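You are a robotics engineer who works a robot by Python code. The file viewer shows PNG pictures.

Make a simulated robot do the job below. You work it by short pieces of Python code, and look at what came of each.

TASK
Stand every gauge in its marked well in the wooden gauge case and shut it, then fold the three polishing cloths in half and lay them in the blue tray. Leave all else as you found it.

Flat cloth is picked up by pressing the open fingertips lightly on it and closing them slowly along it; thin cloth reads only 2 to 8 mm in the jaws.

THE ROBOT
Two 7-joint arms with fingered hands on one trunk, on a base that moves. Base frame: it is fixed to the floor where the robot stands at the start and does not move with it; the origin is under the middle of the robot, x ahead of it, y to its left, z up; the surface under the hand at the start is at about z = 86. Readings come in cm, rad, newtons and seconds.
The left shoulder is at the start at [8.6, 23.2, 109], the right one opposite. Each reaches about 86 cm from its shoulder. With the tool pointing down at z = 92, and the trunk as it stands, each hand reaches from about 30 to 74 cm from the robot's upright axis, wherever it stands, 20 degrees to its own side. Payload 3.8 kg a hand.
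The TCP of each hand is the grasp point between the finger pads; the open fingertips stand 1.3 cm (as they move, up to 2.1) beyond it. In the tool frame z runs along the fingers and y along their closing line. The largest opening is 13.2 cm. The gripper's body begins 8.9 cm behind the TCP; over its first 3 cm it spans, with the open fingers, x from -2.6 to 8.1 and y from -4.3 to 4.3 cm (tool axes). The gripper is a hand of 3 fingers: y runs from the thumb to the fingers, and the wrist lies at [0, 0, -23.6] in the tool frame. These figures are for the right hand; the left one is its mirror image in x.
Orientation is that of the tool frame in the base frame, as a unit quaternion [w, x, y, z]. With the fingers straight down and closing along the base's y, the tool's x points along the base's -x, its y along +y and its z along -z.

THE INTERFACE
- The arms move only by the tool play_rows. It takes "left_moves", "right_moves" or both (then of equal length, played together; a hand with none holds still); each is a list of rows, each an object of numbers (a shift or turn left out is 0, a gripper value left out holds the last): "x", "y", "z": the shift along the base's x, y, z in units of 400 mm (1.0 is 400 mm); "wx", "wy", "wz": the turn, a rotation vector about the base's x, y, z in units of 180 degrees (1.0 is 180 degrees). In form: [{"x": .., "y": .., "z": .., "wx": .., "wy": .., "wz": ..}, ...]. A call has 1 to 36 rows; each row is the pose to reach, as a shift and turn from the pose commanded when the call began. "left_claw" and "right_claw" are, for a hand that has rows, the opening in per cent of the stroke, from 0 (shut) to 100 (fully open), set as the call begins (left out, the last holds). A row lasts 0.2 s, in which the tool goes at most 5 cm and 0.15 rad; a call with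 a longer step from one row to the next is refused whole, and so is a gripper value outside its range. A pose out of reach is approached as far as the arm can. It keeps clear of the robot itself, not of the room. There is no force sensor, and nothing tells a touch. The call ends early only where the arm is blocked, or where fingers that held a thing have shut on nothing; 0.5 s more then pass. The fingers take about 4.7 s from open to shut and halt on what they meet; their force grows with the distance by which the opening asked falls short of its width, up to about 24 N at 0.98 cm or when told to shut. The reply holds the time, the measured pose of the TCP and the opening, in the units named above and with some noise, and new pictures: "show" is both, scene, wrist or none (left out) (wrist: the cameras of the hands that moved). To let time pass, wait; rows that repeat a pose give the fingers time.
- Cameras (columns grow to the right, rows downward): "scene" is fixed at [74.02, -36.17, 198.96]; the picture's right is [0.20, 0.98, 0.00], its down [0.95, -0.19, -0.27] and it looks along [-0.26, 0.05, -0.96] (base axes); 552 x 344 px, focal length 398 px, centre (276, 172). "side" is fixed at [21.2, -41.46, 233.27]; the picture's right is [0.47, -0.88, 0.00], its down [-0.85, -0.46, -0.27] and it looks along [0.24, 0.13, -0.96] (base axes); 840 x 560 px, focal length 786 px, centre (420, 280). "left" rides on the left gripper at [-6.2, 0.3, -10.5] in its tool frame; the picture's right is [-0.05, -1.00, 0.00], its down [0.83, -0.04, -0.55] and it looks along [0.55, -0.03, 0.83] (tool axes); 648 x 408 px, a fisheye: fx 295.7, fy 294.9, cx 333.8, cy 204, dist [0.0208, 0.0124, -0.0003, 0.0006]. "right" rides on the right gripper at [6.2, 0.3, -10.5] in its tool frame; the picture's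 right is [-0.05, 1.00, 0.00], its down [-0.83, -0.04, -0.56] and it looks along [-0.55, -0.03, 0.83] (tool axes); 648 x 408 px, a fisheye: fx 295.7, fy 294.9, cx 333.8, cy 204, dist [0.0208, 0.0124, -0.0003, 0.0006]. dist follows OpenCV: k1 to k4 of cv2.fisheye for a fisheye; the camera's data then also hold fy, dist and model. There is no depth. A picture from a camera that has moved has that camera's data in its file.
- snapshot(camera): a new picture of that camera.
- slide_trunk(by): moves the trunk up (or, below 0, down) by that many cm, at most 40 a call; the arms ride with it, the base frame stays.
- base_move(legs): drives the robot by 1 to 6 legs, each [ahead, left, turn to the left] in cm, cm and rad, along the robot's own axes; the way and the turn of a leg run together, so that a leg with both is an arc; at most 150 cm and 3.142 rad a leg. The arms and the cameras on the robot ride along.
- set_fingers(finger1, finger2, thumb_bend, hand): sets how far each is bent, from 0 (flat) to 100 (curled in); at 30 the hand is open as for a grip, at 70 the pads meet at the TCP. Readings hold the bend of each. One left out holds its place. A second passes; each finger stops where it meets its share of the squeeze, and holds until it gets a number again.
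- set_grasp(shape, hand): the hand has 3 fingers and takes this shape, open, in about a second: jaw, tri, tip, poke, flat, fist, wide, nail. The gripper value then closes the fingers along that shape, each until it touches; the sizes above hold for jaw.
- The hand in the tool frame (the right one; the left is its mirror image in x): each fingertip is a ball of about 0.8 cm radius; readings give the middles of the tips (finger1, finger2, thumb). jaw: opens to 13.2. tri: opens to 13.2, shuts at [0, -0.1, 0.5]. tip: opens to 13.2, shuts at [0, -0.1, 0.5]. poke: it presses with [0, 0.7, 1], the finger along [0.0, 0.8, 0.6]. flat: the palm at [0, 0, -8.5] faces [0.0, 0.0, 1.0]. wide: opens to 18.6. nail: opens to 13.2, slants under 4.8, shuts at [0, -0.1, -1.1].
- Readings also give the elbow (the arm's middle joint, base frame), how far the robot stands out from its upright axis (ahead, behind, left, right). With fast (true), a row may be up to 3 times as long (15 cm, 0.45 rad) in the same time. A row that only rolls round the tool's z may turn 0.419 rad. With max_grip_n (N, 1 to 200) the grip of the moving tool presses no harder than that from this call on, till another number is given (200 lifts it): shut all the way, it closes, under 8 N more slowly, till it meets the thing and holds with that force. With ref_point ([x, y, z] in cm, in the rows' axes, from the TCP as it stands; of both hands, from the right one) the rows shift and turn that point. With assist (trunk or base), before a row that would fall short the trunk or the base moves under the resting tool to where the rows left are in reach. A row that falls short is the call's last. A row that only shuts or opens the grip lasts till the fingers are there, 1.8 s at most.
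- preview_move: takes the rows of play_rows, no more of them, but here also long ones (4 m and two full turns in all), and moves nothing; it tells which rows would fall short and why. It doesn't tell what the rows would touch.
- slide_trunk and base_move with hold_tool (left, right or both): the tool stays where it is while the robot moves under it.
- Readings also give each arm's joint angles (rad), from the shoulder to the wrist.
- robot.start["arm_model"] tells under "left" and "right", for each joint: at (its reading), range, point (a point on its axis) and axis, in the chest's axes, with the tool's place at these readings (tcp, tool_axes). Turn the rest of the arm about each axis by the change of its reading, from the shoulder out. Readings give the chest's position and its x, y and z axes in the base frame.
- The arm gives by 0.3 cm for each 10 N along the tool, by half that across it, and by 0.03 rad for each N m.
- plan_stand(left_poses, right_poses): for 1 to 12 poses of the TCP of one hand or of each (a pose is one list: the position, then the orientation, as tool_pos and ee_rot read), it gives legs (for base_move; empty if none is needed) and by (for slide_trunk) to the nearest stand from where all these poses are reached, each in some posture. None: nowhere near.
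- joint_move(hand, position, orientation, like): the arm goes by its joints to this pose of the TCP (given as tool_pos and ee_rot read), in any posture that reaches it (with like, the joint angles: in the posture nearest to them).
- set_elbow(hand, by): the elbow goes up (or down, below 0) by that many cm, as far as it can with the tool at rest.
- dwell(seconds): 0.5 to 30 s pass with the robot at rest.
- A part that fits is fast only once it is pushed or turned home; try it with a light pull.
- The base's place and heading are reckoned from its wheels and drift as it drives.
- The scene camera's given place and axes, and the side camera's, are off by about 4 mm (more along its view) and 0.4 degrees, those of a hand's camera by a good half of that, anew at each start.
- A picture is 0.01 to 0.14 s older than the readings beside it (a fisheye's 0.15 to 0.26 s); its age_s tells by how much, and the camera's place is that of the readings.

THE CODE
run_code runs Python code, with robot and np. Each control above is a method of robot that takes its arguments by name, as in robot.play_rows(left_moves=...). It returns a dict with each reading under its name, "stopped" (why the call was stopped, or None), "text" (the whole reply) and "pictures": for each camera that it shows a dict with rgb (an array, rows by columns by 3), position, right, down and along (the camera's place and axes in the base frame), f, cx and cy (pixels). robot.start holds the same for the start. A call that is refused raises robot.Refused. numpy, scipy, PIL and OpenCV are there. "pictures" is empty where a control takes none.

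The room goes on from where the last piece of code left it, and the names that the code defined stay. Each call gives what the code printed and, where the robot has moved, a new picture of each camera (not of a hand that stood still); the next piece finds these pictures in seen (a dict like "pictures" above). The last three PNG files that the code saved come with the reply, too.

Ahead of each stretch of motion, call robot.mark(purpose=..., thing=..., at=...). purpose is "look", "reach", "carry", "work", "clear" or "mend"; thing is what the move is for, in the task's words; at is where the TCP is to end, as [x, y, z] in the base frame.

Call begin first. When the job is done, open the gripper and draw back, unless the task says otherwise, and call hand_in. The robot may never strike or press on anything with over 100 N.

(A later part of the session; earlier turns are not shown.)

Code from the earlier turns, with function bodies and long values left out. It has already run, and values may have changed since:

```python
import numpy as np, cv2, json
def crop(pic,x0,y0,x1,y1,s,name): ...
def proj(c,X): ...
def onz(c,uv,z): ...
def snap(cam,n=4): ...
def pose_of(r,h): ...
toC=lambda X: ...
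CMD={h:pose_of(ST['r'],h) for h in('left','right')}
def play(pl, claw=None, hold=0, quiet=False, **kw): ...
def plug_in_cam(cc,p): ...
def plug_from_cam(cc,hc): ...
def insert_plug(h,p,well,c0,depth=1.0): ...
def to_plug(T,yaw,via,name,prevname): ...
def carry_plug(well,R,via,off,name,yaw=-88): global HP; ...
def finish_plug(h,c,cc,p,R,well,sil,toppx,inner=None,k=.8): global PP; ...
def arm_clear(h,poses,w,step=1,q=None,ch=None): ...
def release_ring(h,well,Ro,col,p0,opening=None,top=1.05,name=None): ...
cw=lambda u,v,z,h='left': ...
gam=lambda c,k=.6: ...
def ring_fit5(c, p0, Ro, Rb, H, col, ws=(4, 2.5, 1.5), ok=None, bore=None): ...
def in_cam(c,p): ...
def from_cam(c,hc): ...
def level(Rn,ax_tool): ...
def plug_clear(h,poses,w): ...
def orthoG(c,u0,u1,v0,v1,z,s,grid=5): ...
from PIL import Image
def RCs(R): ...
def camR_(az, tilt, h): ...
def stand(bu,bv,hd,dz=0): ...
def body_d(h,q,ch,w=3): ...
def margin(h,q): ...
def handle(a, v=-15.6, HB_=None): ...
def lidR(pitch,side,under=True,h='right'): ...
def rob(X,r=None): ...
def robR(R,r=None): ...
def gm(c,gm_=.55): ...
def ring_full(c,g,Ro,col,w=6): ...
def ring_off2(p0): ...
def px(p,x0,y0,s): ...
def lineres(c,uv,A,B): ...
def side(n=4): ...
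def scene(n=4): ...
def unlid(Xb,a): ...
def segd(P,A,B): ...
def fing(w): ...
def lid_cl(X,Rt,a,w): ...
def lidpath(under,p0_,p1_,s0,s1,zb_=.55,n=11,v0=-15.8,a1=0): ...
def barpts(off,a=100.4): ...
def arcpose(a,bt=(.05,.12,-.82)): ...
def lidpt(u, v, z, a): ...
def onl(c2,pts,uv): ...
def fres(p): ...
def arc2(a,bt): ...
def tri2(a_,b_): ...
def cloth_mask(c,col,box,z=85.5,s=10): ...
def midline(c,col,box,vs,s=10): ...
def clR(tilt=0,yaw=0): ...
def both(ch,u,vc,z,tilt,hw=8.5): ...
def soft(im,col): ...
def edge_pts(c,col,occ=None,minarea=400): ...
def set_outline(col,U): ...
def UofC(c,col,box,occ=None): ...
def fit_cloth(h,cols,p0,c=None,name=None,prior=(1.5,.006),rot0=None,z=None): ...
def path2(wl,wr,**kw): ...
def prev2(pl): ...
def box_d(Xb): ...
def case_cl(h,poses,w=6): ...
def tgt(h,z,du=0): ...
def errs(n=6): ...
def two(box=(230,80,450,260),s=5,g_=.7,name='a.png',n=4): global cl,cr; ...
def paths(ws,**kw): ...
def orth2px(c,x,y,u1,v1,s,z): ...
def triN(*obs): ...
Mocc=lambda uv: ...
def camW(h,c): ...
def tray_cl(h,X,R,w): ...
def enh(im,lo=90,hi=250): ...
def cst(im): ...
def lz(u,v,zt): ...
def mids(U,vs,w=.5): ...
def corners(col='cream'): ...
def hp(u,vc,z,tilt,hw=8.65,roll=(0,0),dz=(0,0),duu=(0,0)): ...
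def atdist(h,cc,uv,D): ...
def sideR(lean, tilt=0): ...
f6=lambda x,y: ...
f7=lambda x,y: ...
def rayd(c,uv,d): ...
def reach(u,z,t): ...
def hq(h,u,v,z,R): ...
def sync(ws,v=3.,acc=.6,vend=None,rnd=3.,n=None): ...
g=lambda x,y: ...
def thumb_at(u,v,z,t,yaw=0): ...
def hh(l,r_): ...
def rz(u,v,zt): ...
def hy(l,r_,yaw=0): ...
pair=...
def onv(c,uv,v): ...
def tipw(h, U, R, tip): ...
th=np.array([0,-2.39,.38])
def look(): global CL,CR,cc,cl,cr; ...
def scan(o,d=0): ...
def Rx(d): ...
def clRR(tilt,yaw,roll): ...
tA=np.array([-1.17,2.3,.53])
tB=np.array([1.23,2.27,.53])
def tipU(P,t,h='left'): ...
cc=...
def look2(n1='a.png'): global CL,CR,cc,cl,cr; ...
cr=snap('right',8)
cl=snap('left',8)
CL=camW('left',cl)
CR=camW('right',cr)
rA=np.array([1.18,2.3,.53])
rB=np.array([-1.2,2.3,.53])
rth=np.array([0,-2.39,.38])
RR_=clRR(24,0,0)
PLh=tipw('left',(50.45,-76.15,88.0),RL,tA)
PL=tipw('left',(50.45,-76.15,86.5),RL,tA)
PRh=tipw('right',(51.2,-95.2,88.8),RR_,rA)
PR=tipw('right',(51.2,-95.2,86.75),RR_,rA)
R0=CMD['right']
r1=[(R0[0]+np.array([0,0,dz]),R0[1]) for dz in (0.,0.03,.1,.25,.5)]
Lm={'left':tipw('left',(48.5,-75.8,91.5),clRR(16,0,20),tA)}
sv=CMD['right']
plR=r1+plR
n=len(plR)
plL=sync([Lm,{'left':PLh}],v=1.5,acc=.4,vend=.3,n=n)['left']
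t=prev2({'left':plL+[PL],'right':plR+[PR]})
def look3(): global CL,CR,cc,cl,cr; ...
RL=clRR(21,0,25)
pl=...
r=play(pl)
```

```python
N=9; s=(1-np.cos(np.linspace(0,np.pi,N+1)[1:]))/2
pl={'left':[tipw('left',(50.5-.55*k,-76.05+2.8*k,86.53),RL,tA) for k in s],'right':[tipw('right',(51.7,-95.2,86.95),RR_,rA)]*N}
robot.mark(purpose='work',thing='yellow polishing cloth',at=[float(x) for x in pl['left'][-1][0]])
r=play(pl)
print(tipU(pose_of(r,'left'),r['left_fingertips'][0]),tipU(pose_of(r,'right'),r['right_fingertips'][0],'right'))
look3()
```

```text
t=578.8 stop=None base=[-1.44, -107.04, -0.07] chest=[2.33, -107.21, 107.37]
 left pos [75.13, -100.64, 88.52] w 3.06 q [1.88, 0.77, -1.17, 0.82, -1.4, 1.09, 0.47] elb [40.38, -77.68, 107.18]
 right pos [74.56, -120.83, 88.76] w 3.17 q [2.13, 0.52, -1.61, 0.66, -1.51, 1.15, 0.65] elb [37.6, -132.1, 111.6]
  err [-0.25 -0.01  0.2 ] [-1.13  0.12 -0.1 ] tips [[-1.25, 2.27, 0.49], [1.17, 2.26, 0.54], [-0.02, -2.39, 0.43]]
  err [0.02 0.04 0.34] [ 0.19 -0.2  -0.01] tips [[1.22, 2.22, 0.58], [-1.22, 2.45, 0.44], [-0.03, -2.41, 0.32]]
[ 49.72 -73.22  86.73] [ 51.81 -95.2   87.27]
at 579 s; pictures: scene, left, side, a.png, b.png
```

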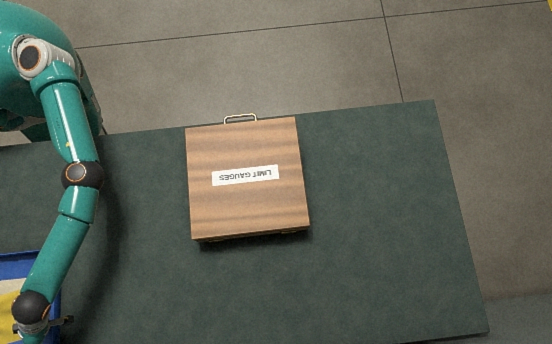

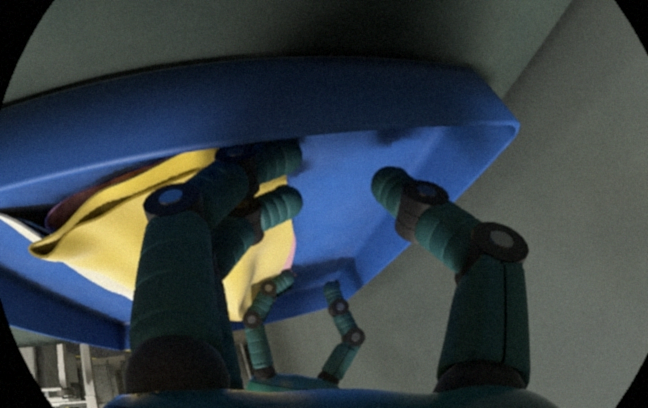

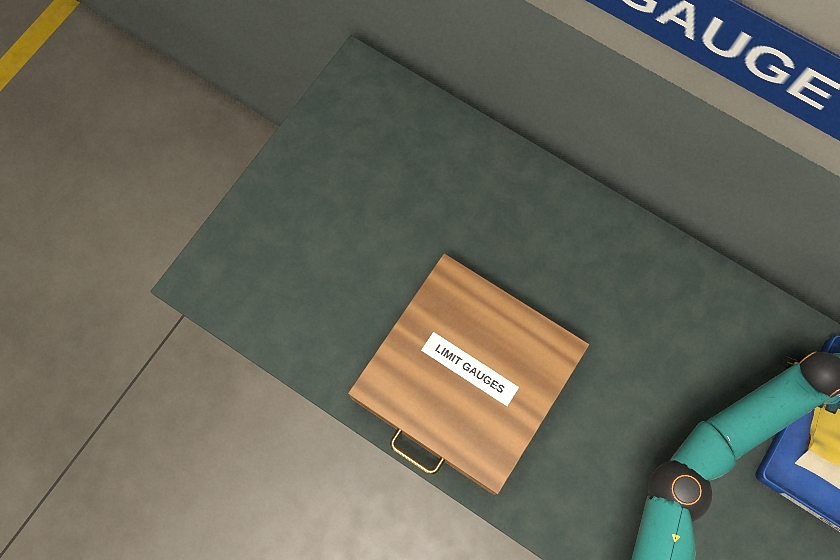

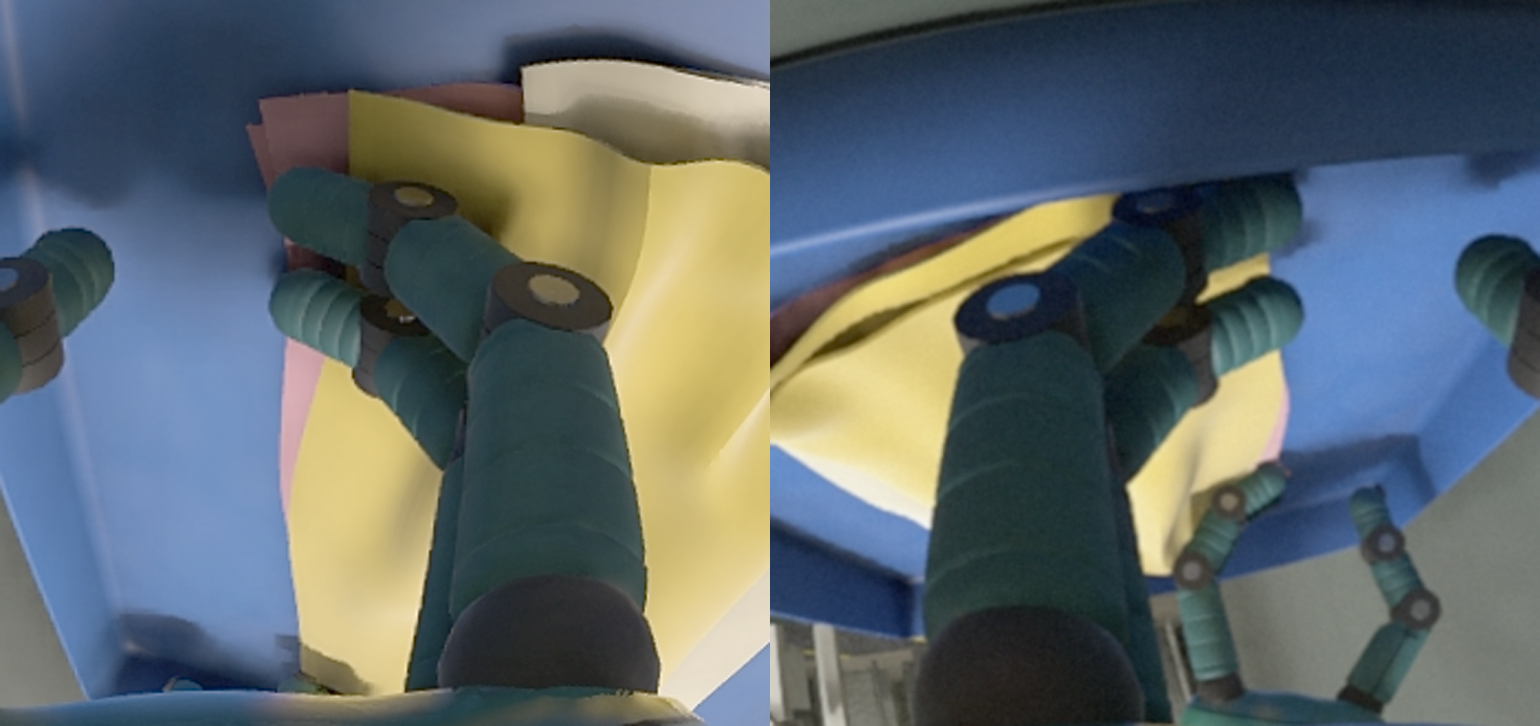

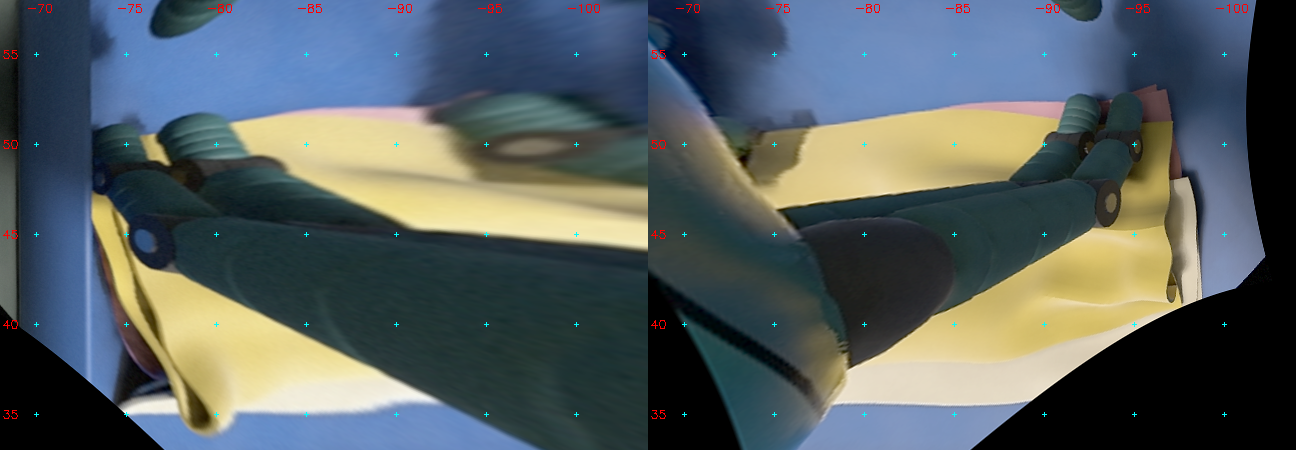

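```python
cs=side(8); cc=scene(8)
crop(gm(cs,.7),770,360,840,500,8,'a.png'); crop(gm(cc,.7),0,260,80,344,10,'b.png'); crop(gm(cl,.7),0,120,320,320,4,'c.png')
```

```text
at 579 s; pictures: a.png, b.png, c.png
```

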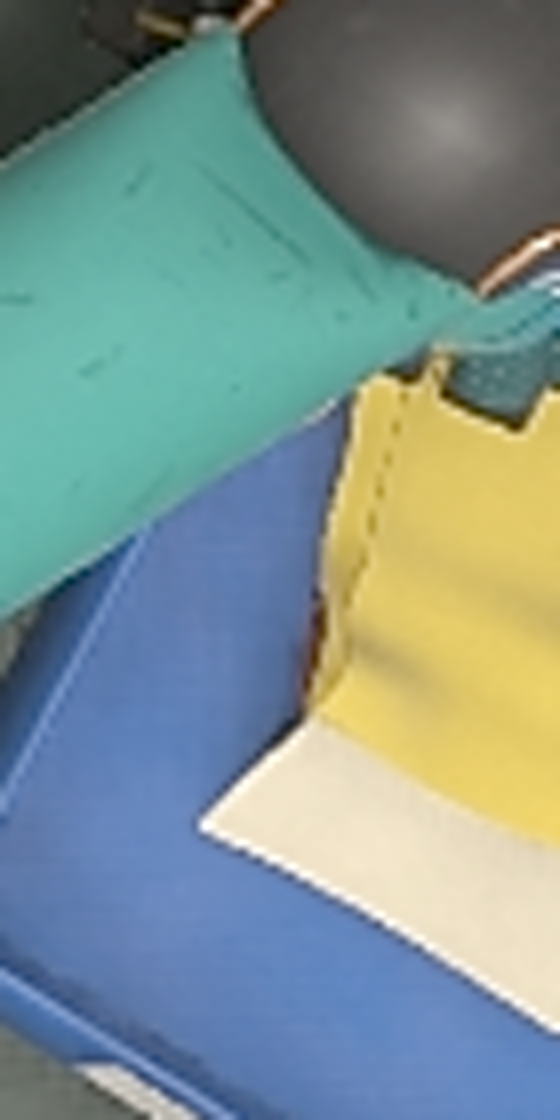

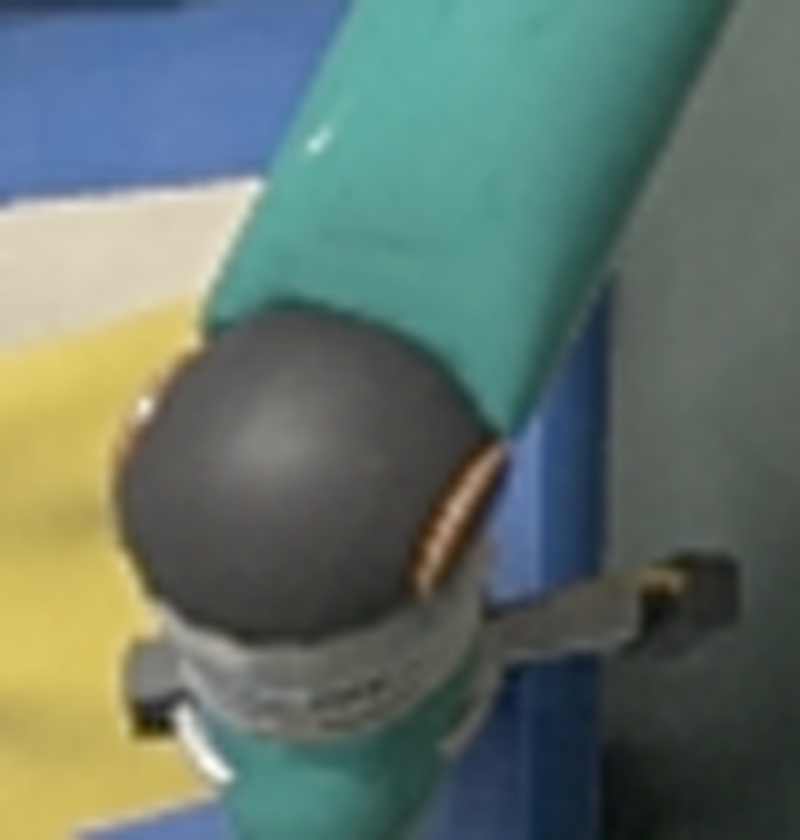

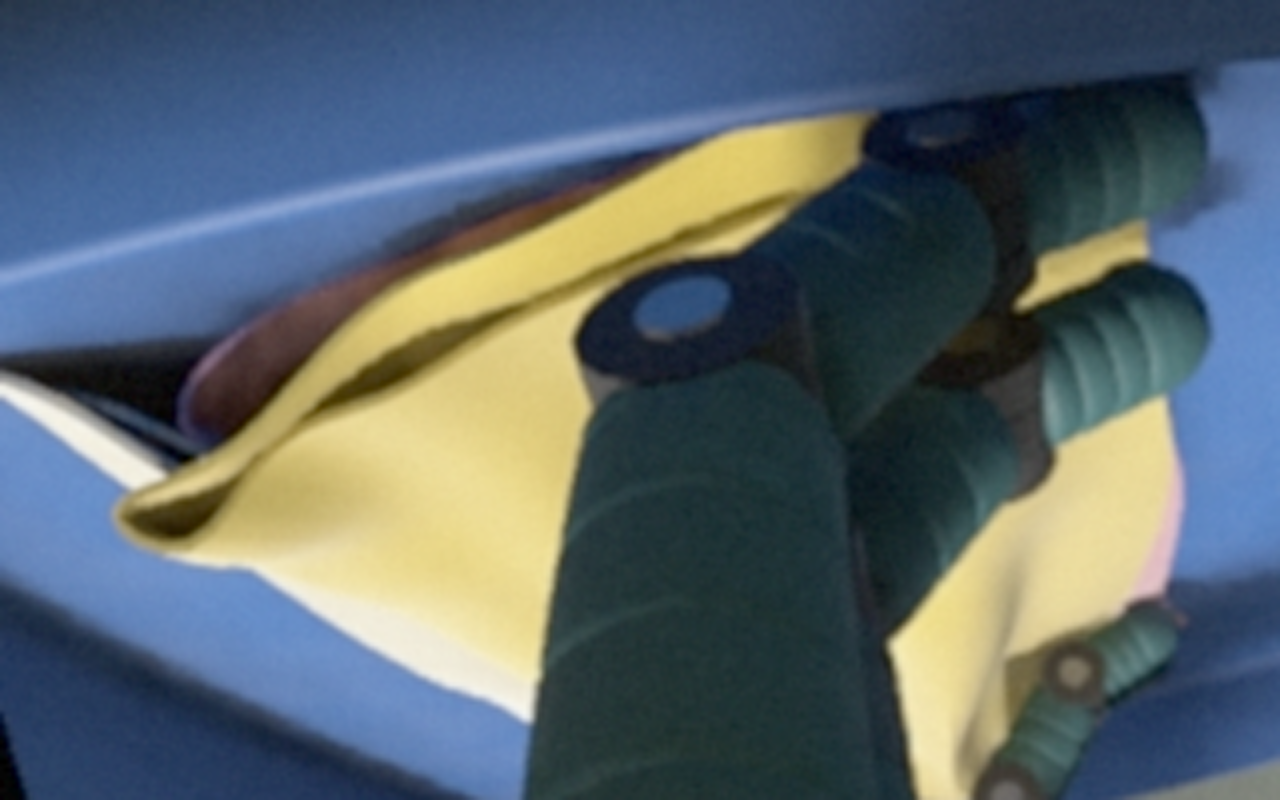

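```python
wa={'left':tipw('left',(49.9,-73.4,89.5),RL,tA),'right':tipw('right',(51.7,-95.2,89.6),RR_,rA)}
wb={'left':hq('left',45.5,-76.5,98,clRR(12,0,4)),'right':hq('right',45.5,-95.0,98,clR(14))}
pl=sync([wa,wb],v=2.2,acc=.4,rnd=1.5); t=prev2(pl); print(len(pl['left']),t)
robot.mark(purpose='clear',thing='yellow polishing cloth',at=[float(x) for x in wb['right'][0]])
r=play({h:p[:4] for h,p in pl.items()},quiet=True) if False else None
r=play(pl,claw={'left':9.,'right':9.})
cr=snap('right',6); cl=snap('left',6); CL=camW('left',cl); CR=camW('right',cr)
pair((250,40,550,340),(130,40,430,340),2.7,'a.png',.7,.8)
Image.fromarray(np.hstack([orthoG(gm(CL,.7),30,58,-104,-68,86.3,20),orthoG(gm(CR,.6),30,58,-104,-68,86.3,20)])).save('b.png')
```

```text
12 every row is in reach
left 
t=581.7 stop=None base=[-1.44, -107.04, -0.07] chest=[2.41, -107.19, 107.36]
 left pos [68.61, -102.74, 98.18] w 8.98 q [2.19, 0.68, -1.33, 0.85, -1.49, 1.53, 0.66] elb [40.2, -82.99, 115.61]
 right pos [66.43, -121.21, 98.07] w 9.25 q [2.29, 0.72, -1.56, 0.98, -1.4, 1.45, 0.76] elb [35.7, -136.9, 118.29]
  err [-0.15  0.09  0.08] [-0.64  0.07  0.1 ] tips [[-1.19, 5.29, 0.54], [1.2, 5.35, 0.46], [0.07, -5.4, 0.37]]
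  err [ 0.03 -0.05  0.02] [-0.13 -0.21 -0.16] tips [[1.21, 5.41, 0.55], [-1.29, 5.31, 0.45], [-0.01, -5.44, 0.4]]
at 582 s; pictures: scene, right, left, side, a.png, b.png
```

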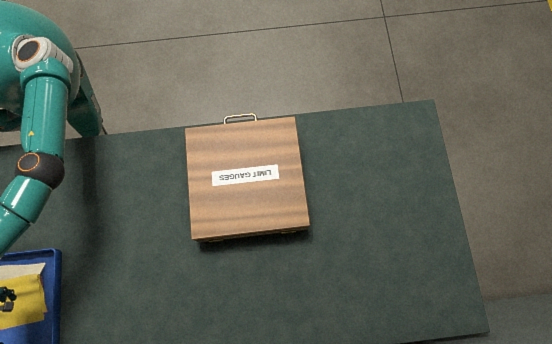

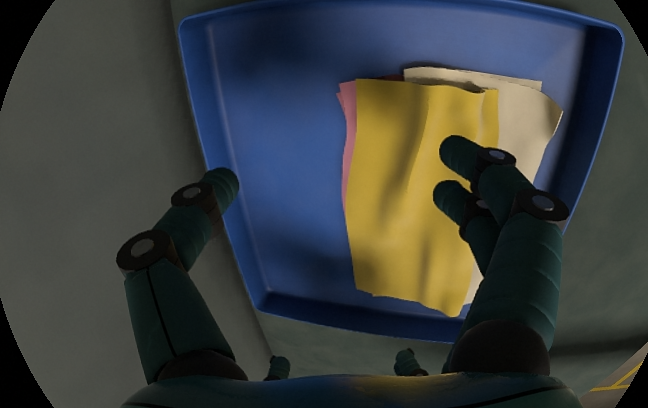

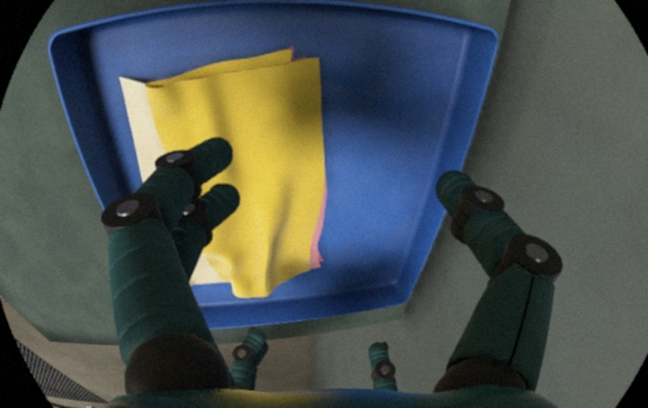

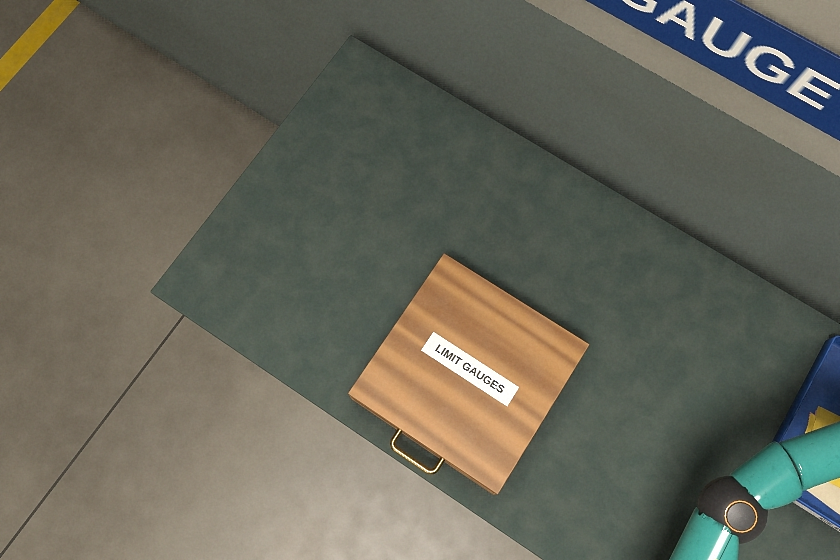

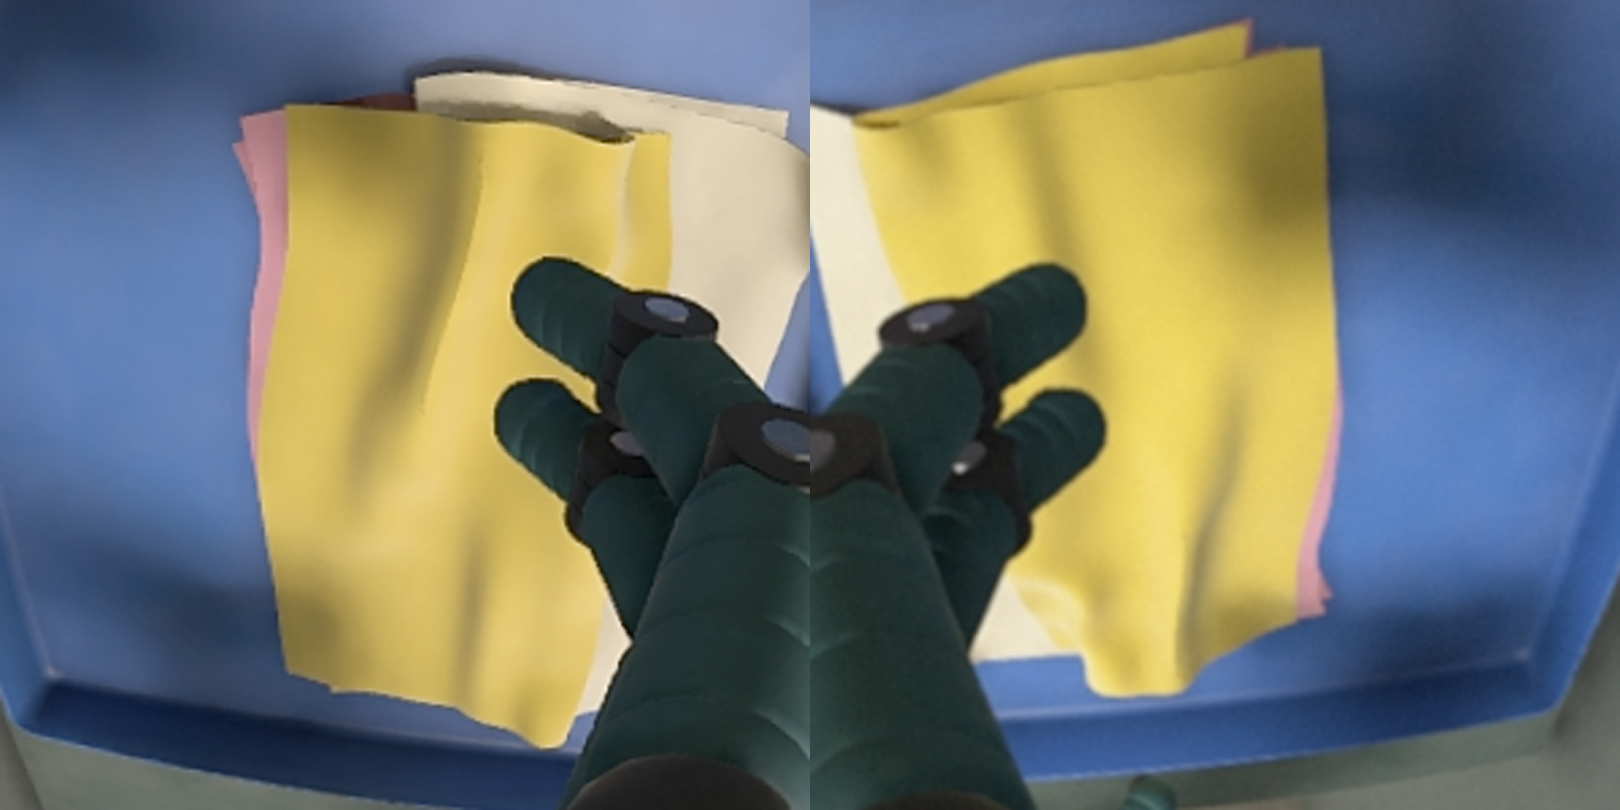

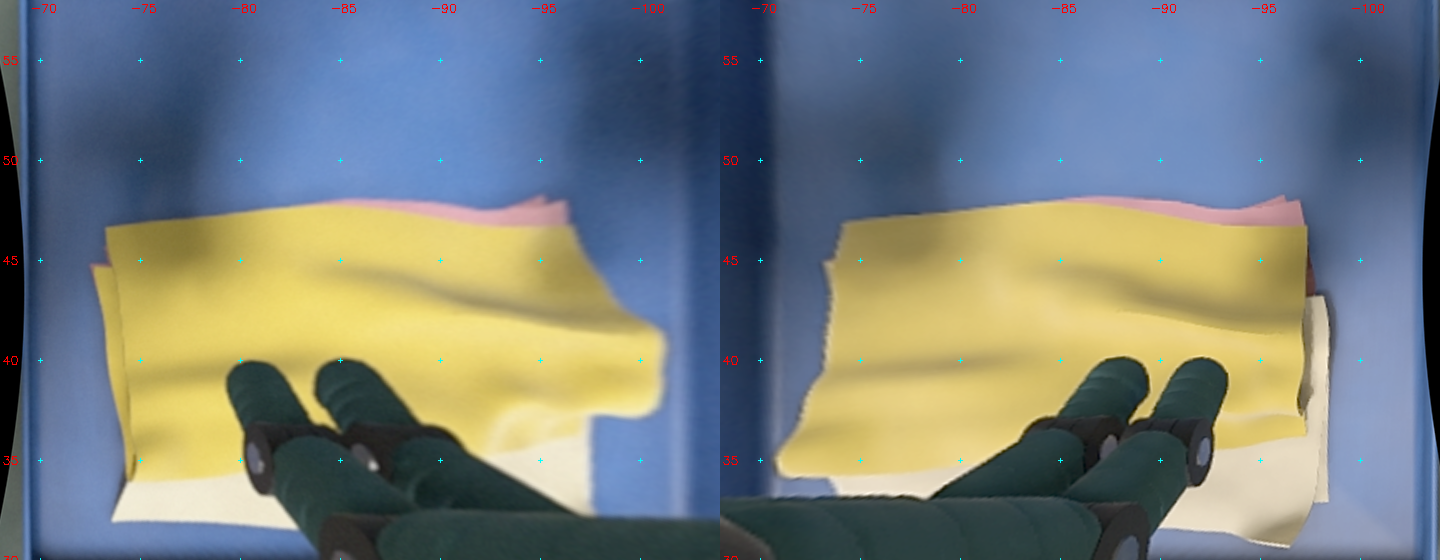

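```python
crop(gm(cr,.7),325,55,580,165,5,'a.png'); crop(gm(cl,.8),180,230,340,315,8,'b.png'); crop(gm(cl,.8),105,35,335,115,6,'c.png')
print('Ytop L',triN((CL,(319.5,57.5)),(CR,(356,288.5))))
print('Ybot L',triN((CL,(292,49)),(CR,(372.5,296))))
print('Ytop R',triN((CR,(356,79)),(CL,(310.5,270))))
print('pink R',triN((CR,(340,83)),(CL,(321,267))),triN((CR,(336.5,93)),(CL,(323,261.5))))
```

```text
Ytop L (array([ 46.9, -73.4,  85.7]), array([0.6, 0. , 1. , 0. ]))
Ybot L (array([ 44.8, -72.8,  85.9]), array([0.6, 0. , 1. , 0.1]))
Ytop R (array([ 46.8, -97.2,  85.8]), array([-0.7,  0. , -1.1, -0. ]))
pink R (array([ 48. , -96.9,  85.8]), array([-0.7,  0. , -1.1, -0.1])) (array([ 48.4, -96.1,  85.7]), array([-0.3,  0. , -0.4, -0. ]))
at 582 s; pictures: a.png, b.png, c.png
```

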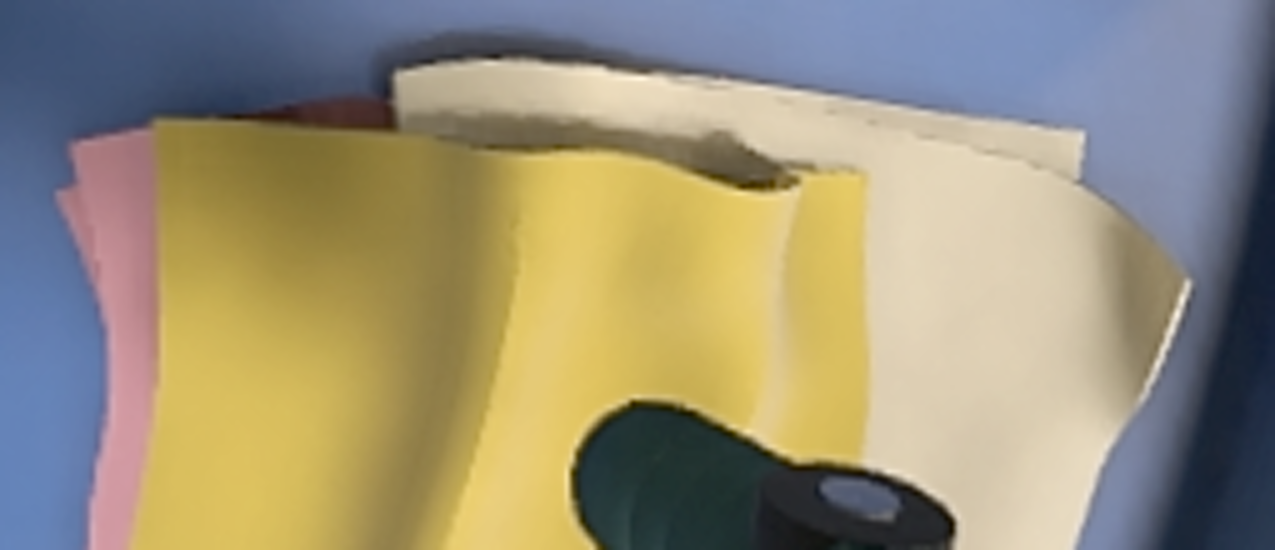

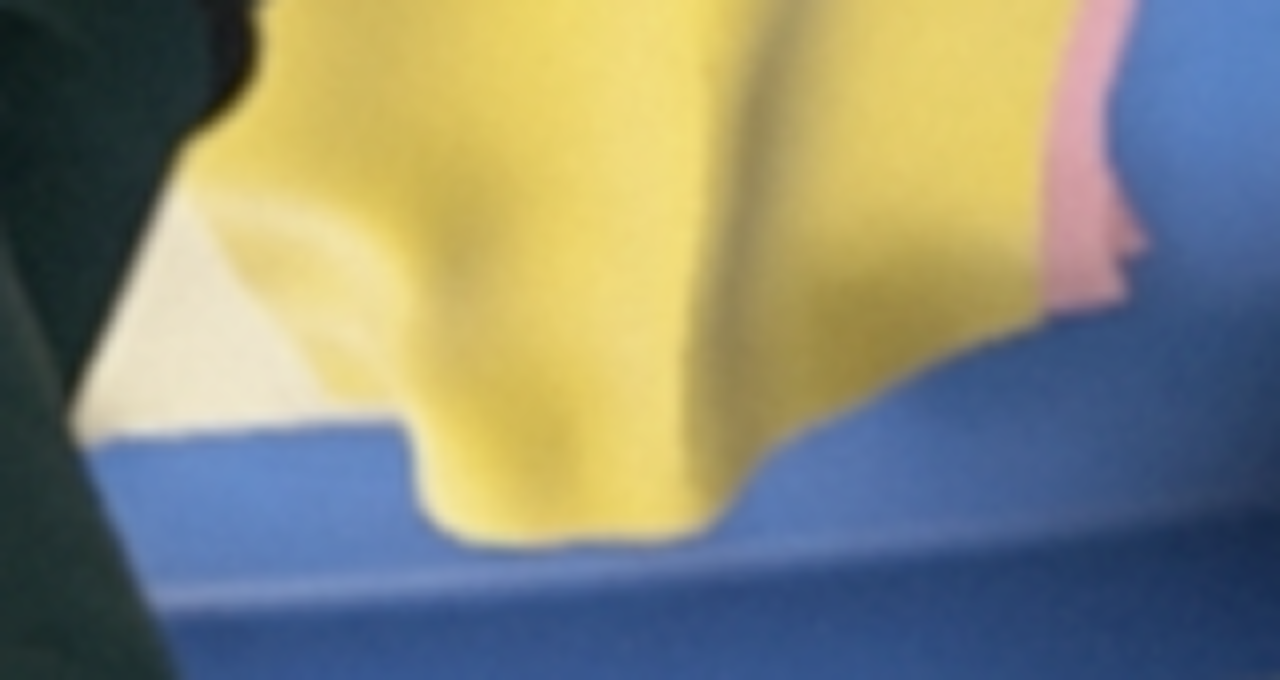

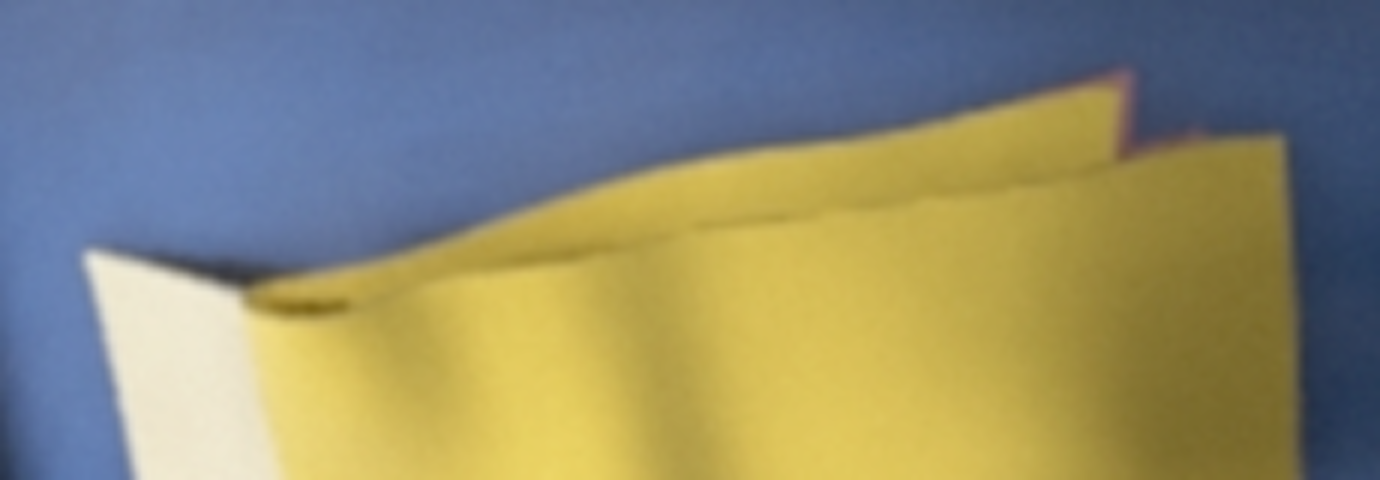

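```python
wa={'left':hq('left',36,-74,104,clR(14)),'right':hq('right',36,-98,104,clR(14))}
wb={'left':hq('left',22,-70,106,clR(12)),'right':hq('right',22,-104,106,clR(12))}
pl=sync([wa,wb],v=3.,acc=.6,rnd=4); t=prev2(pl); print(len(pl['left']),t)
if 'every row is in reach' in t:
    robot.mark(purpose='clear',thing='polishing cloths',at=[float(x) for x in wb['right'][0]])
    r=play(pl,claw=13.2)
    cr=snap('right',6); cl=snap('left',6); CL=camW('left',cl); CR=camW('right',cr); cc=scene(6); cs=side(6)
    pair((60,60,360,360),(300,60,600,360),2.7,'a.png',.7,.8)
    s0=robot.start['pictures']
    Image.fromarray(np.vstack([cv2.resize(x,None,fx=2,fy=2,interpolation=cv2.INTER_CUBIC) for x in (s0['scene']['rgb'],cc['rgb'])])).save('b.png')
    Image.fromarray(np.vstack([s0['side']['rgb'],cs['rgb']])).save('c.png')
```

```text
14 every row is in reach
left 
t=585.0 stop=None base=[-1.44, -107.04, -0.07] chest=[2.42, -107.19, 107.31]
 left pos [45.99, -94.37, 106.28] w 13.17 q [2.32, 1.28, -1.21, 1.96, -1.26, 1.72, 1.23] elb [32.32, -66.19, 121.3]
 right pos [42.18, -127.98, 106.04] w 13.20 q [2.54, 1.37, -1.49, 2.02, -1.19, 1.6, 1.21] elb [22.61, -153.22, 124.4]
  err [-0.19  0.05  0.07] [-0.73 -0.25  0.03] tips [[-1.17, 7.41, 0.49], [1.19, 7.38, 0.59], [-0.02, -7.52, 0.37]]
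  err [ 0.02 -0.01  0.04] [ 0.11 -0.11 -0.12] tips [[1.14, 7.43, 0.51], [-1.15, 7.35, 0.5], [-0.03, -7.59, 0.37]]
at 585 s; pictures: scene, right, left, side, a.png, b.png, c.png
```

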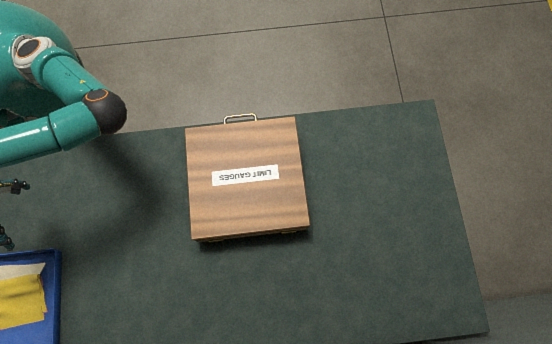

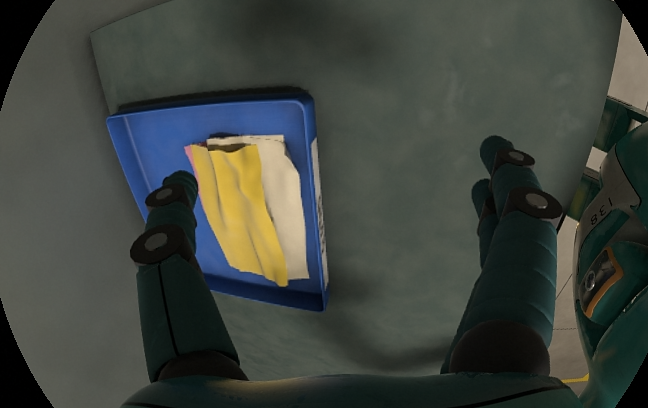

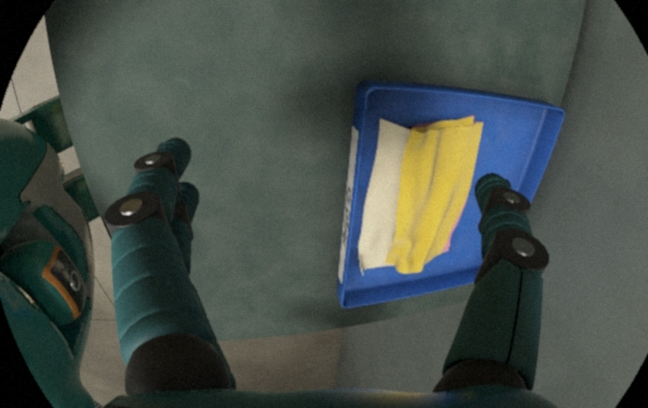

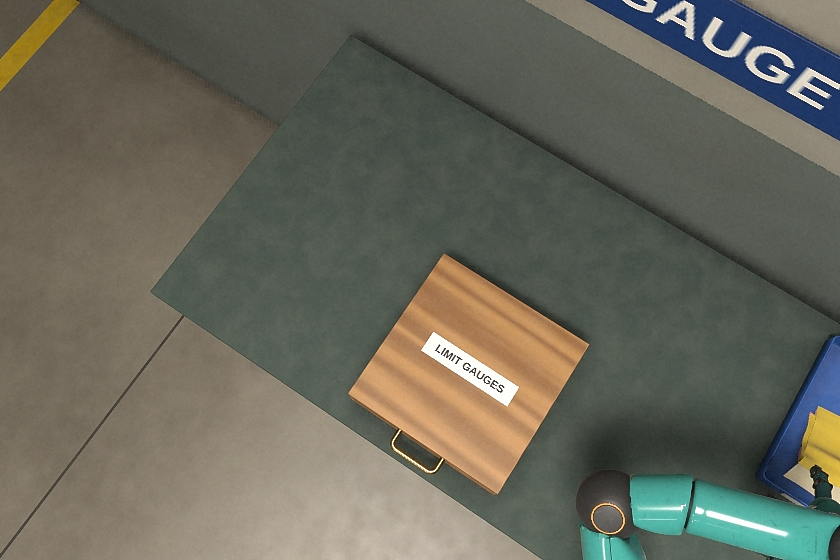

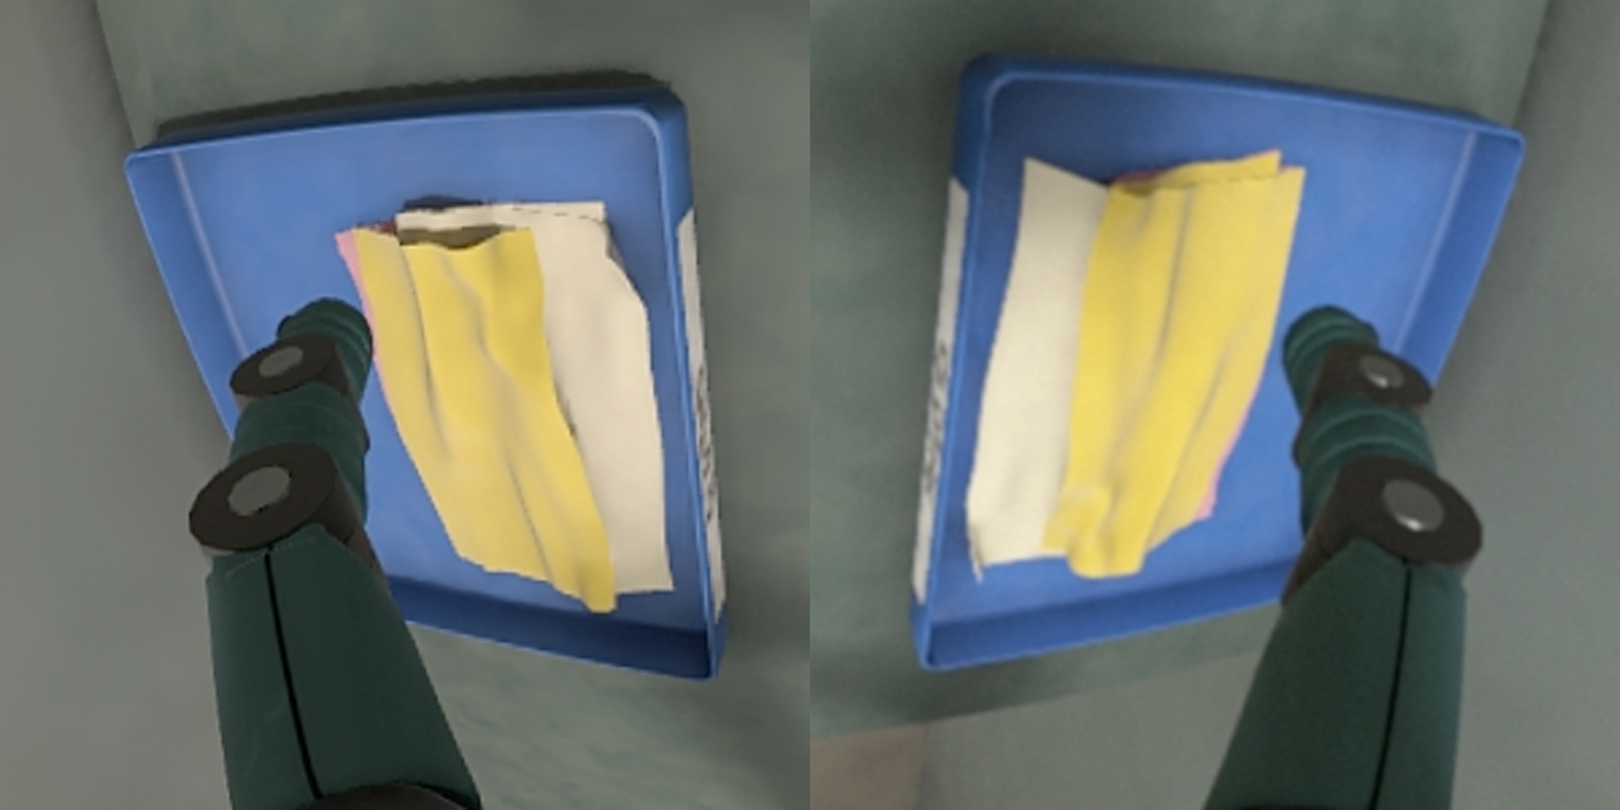

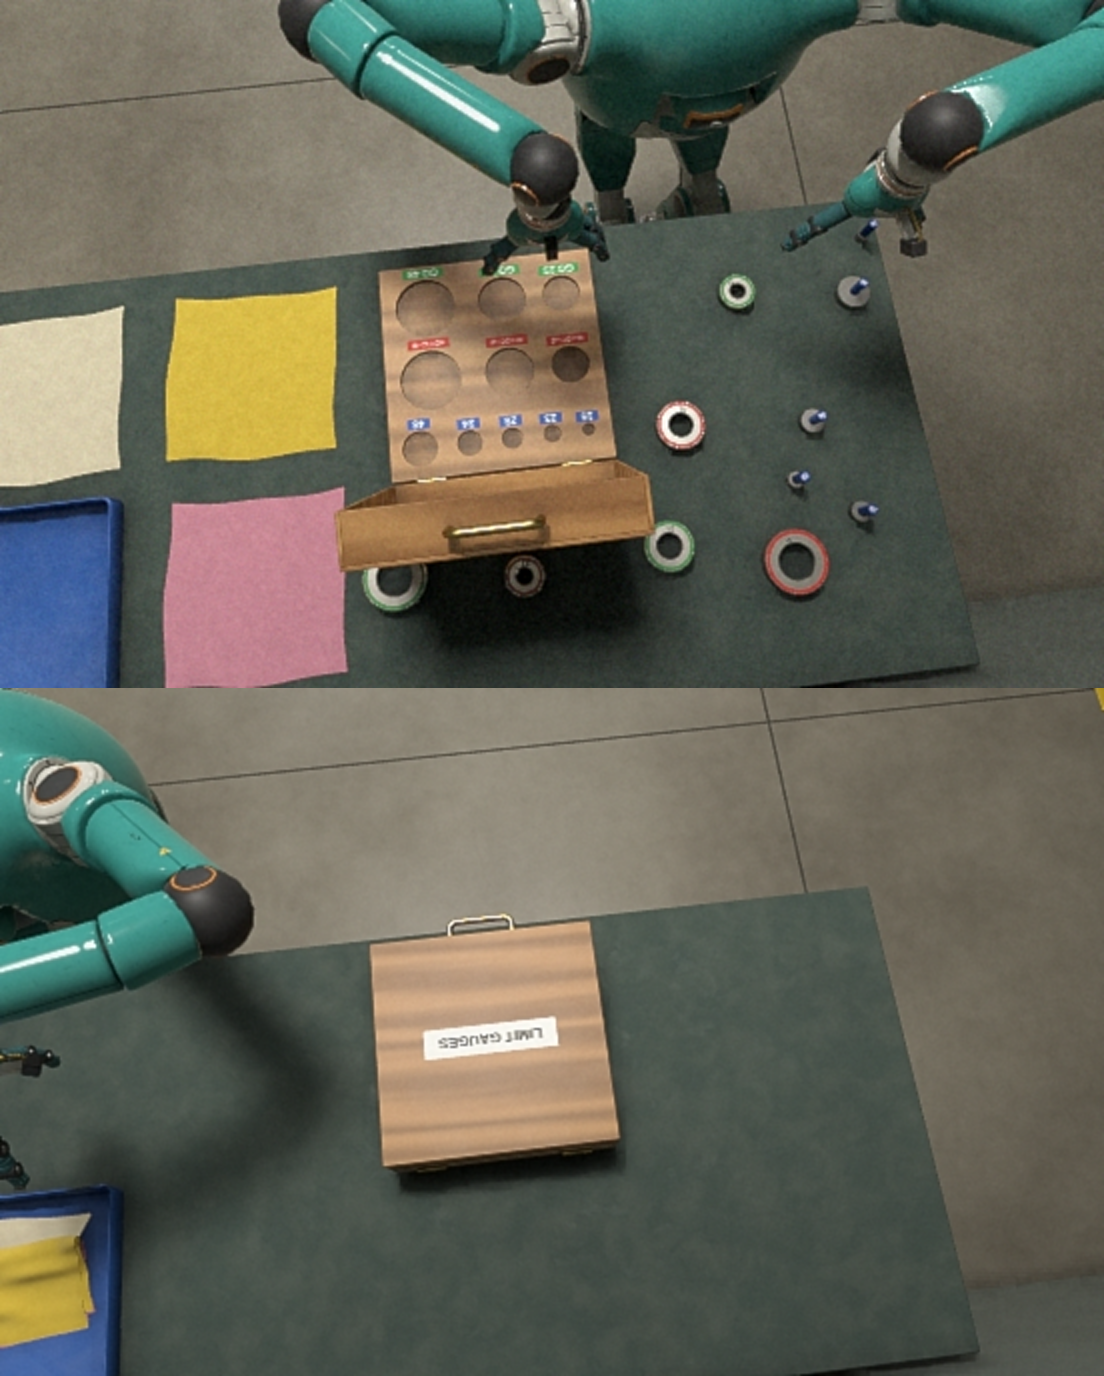

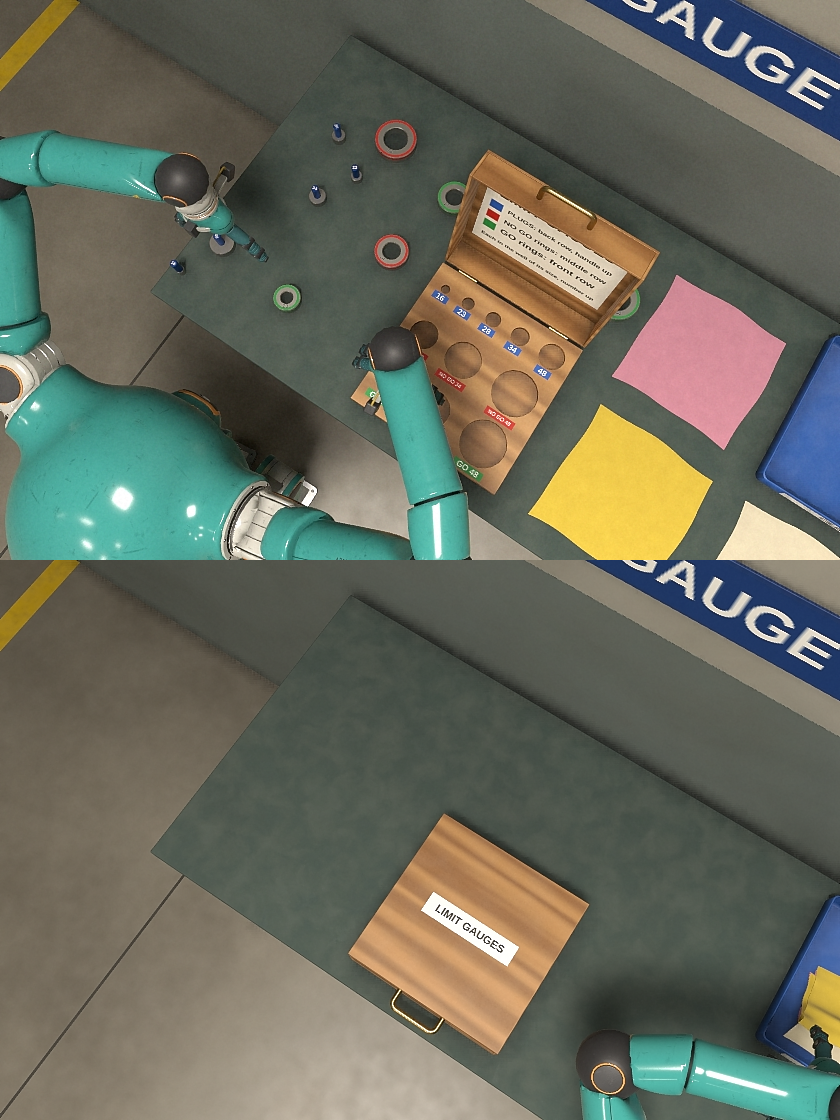

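```python
cr=snap('right',10); cl=snap('left',10); CL=camW('left',cl); CR=camW('right',cr)
crop(gm(cr,1.1),175,120,315,190,9,'a.png'); crop(gm(cl,1.1),345,225,465,290,10,'b.png')
print('cream bottom R',toC(onz(CR,(283.5,135),85.8)).round(1))
for z in (86,87,88,89):
    X=onz(CL,(363.5,275),z); print(z,toC(X).round(1),proj(CR,X).round(1))
```

```text
cream bottom R [ 32.5 -98.1  85.8]
86 [  33.8 -100.1   86. ] [[270.5 119.7]]
87 [ 33.3 -98.9  87. ] [[272.4 132.4]]
88 [ 32.9 -97.6  88. ] [[274.4 145.6]]
89 [ 32.4 -96.4  89. ] [[276.5 159.2]]
at 585 s; pictures: a.png, b.png
```

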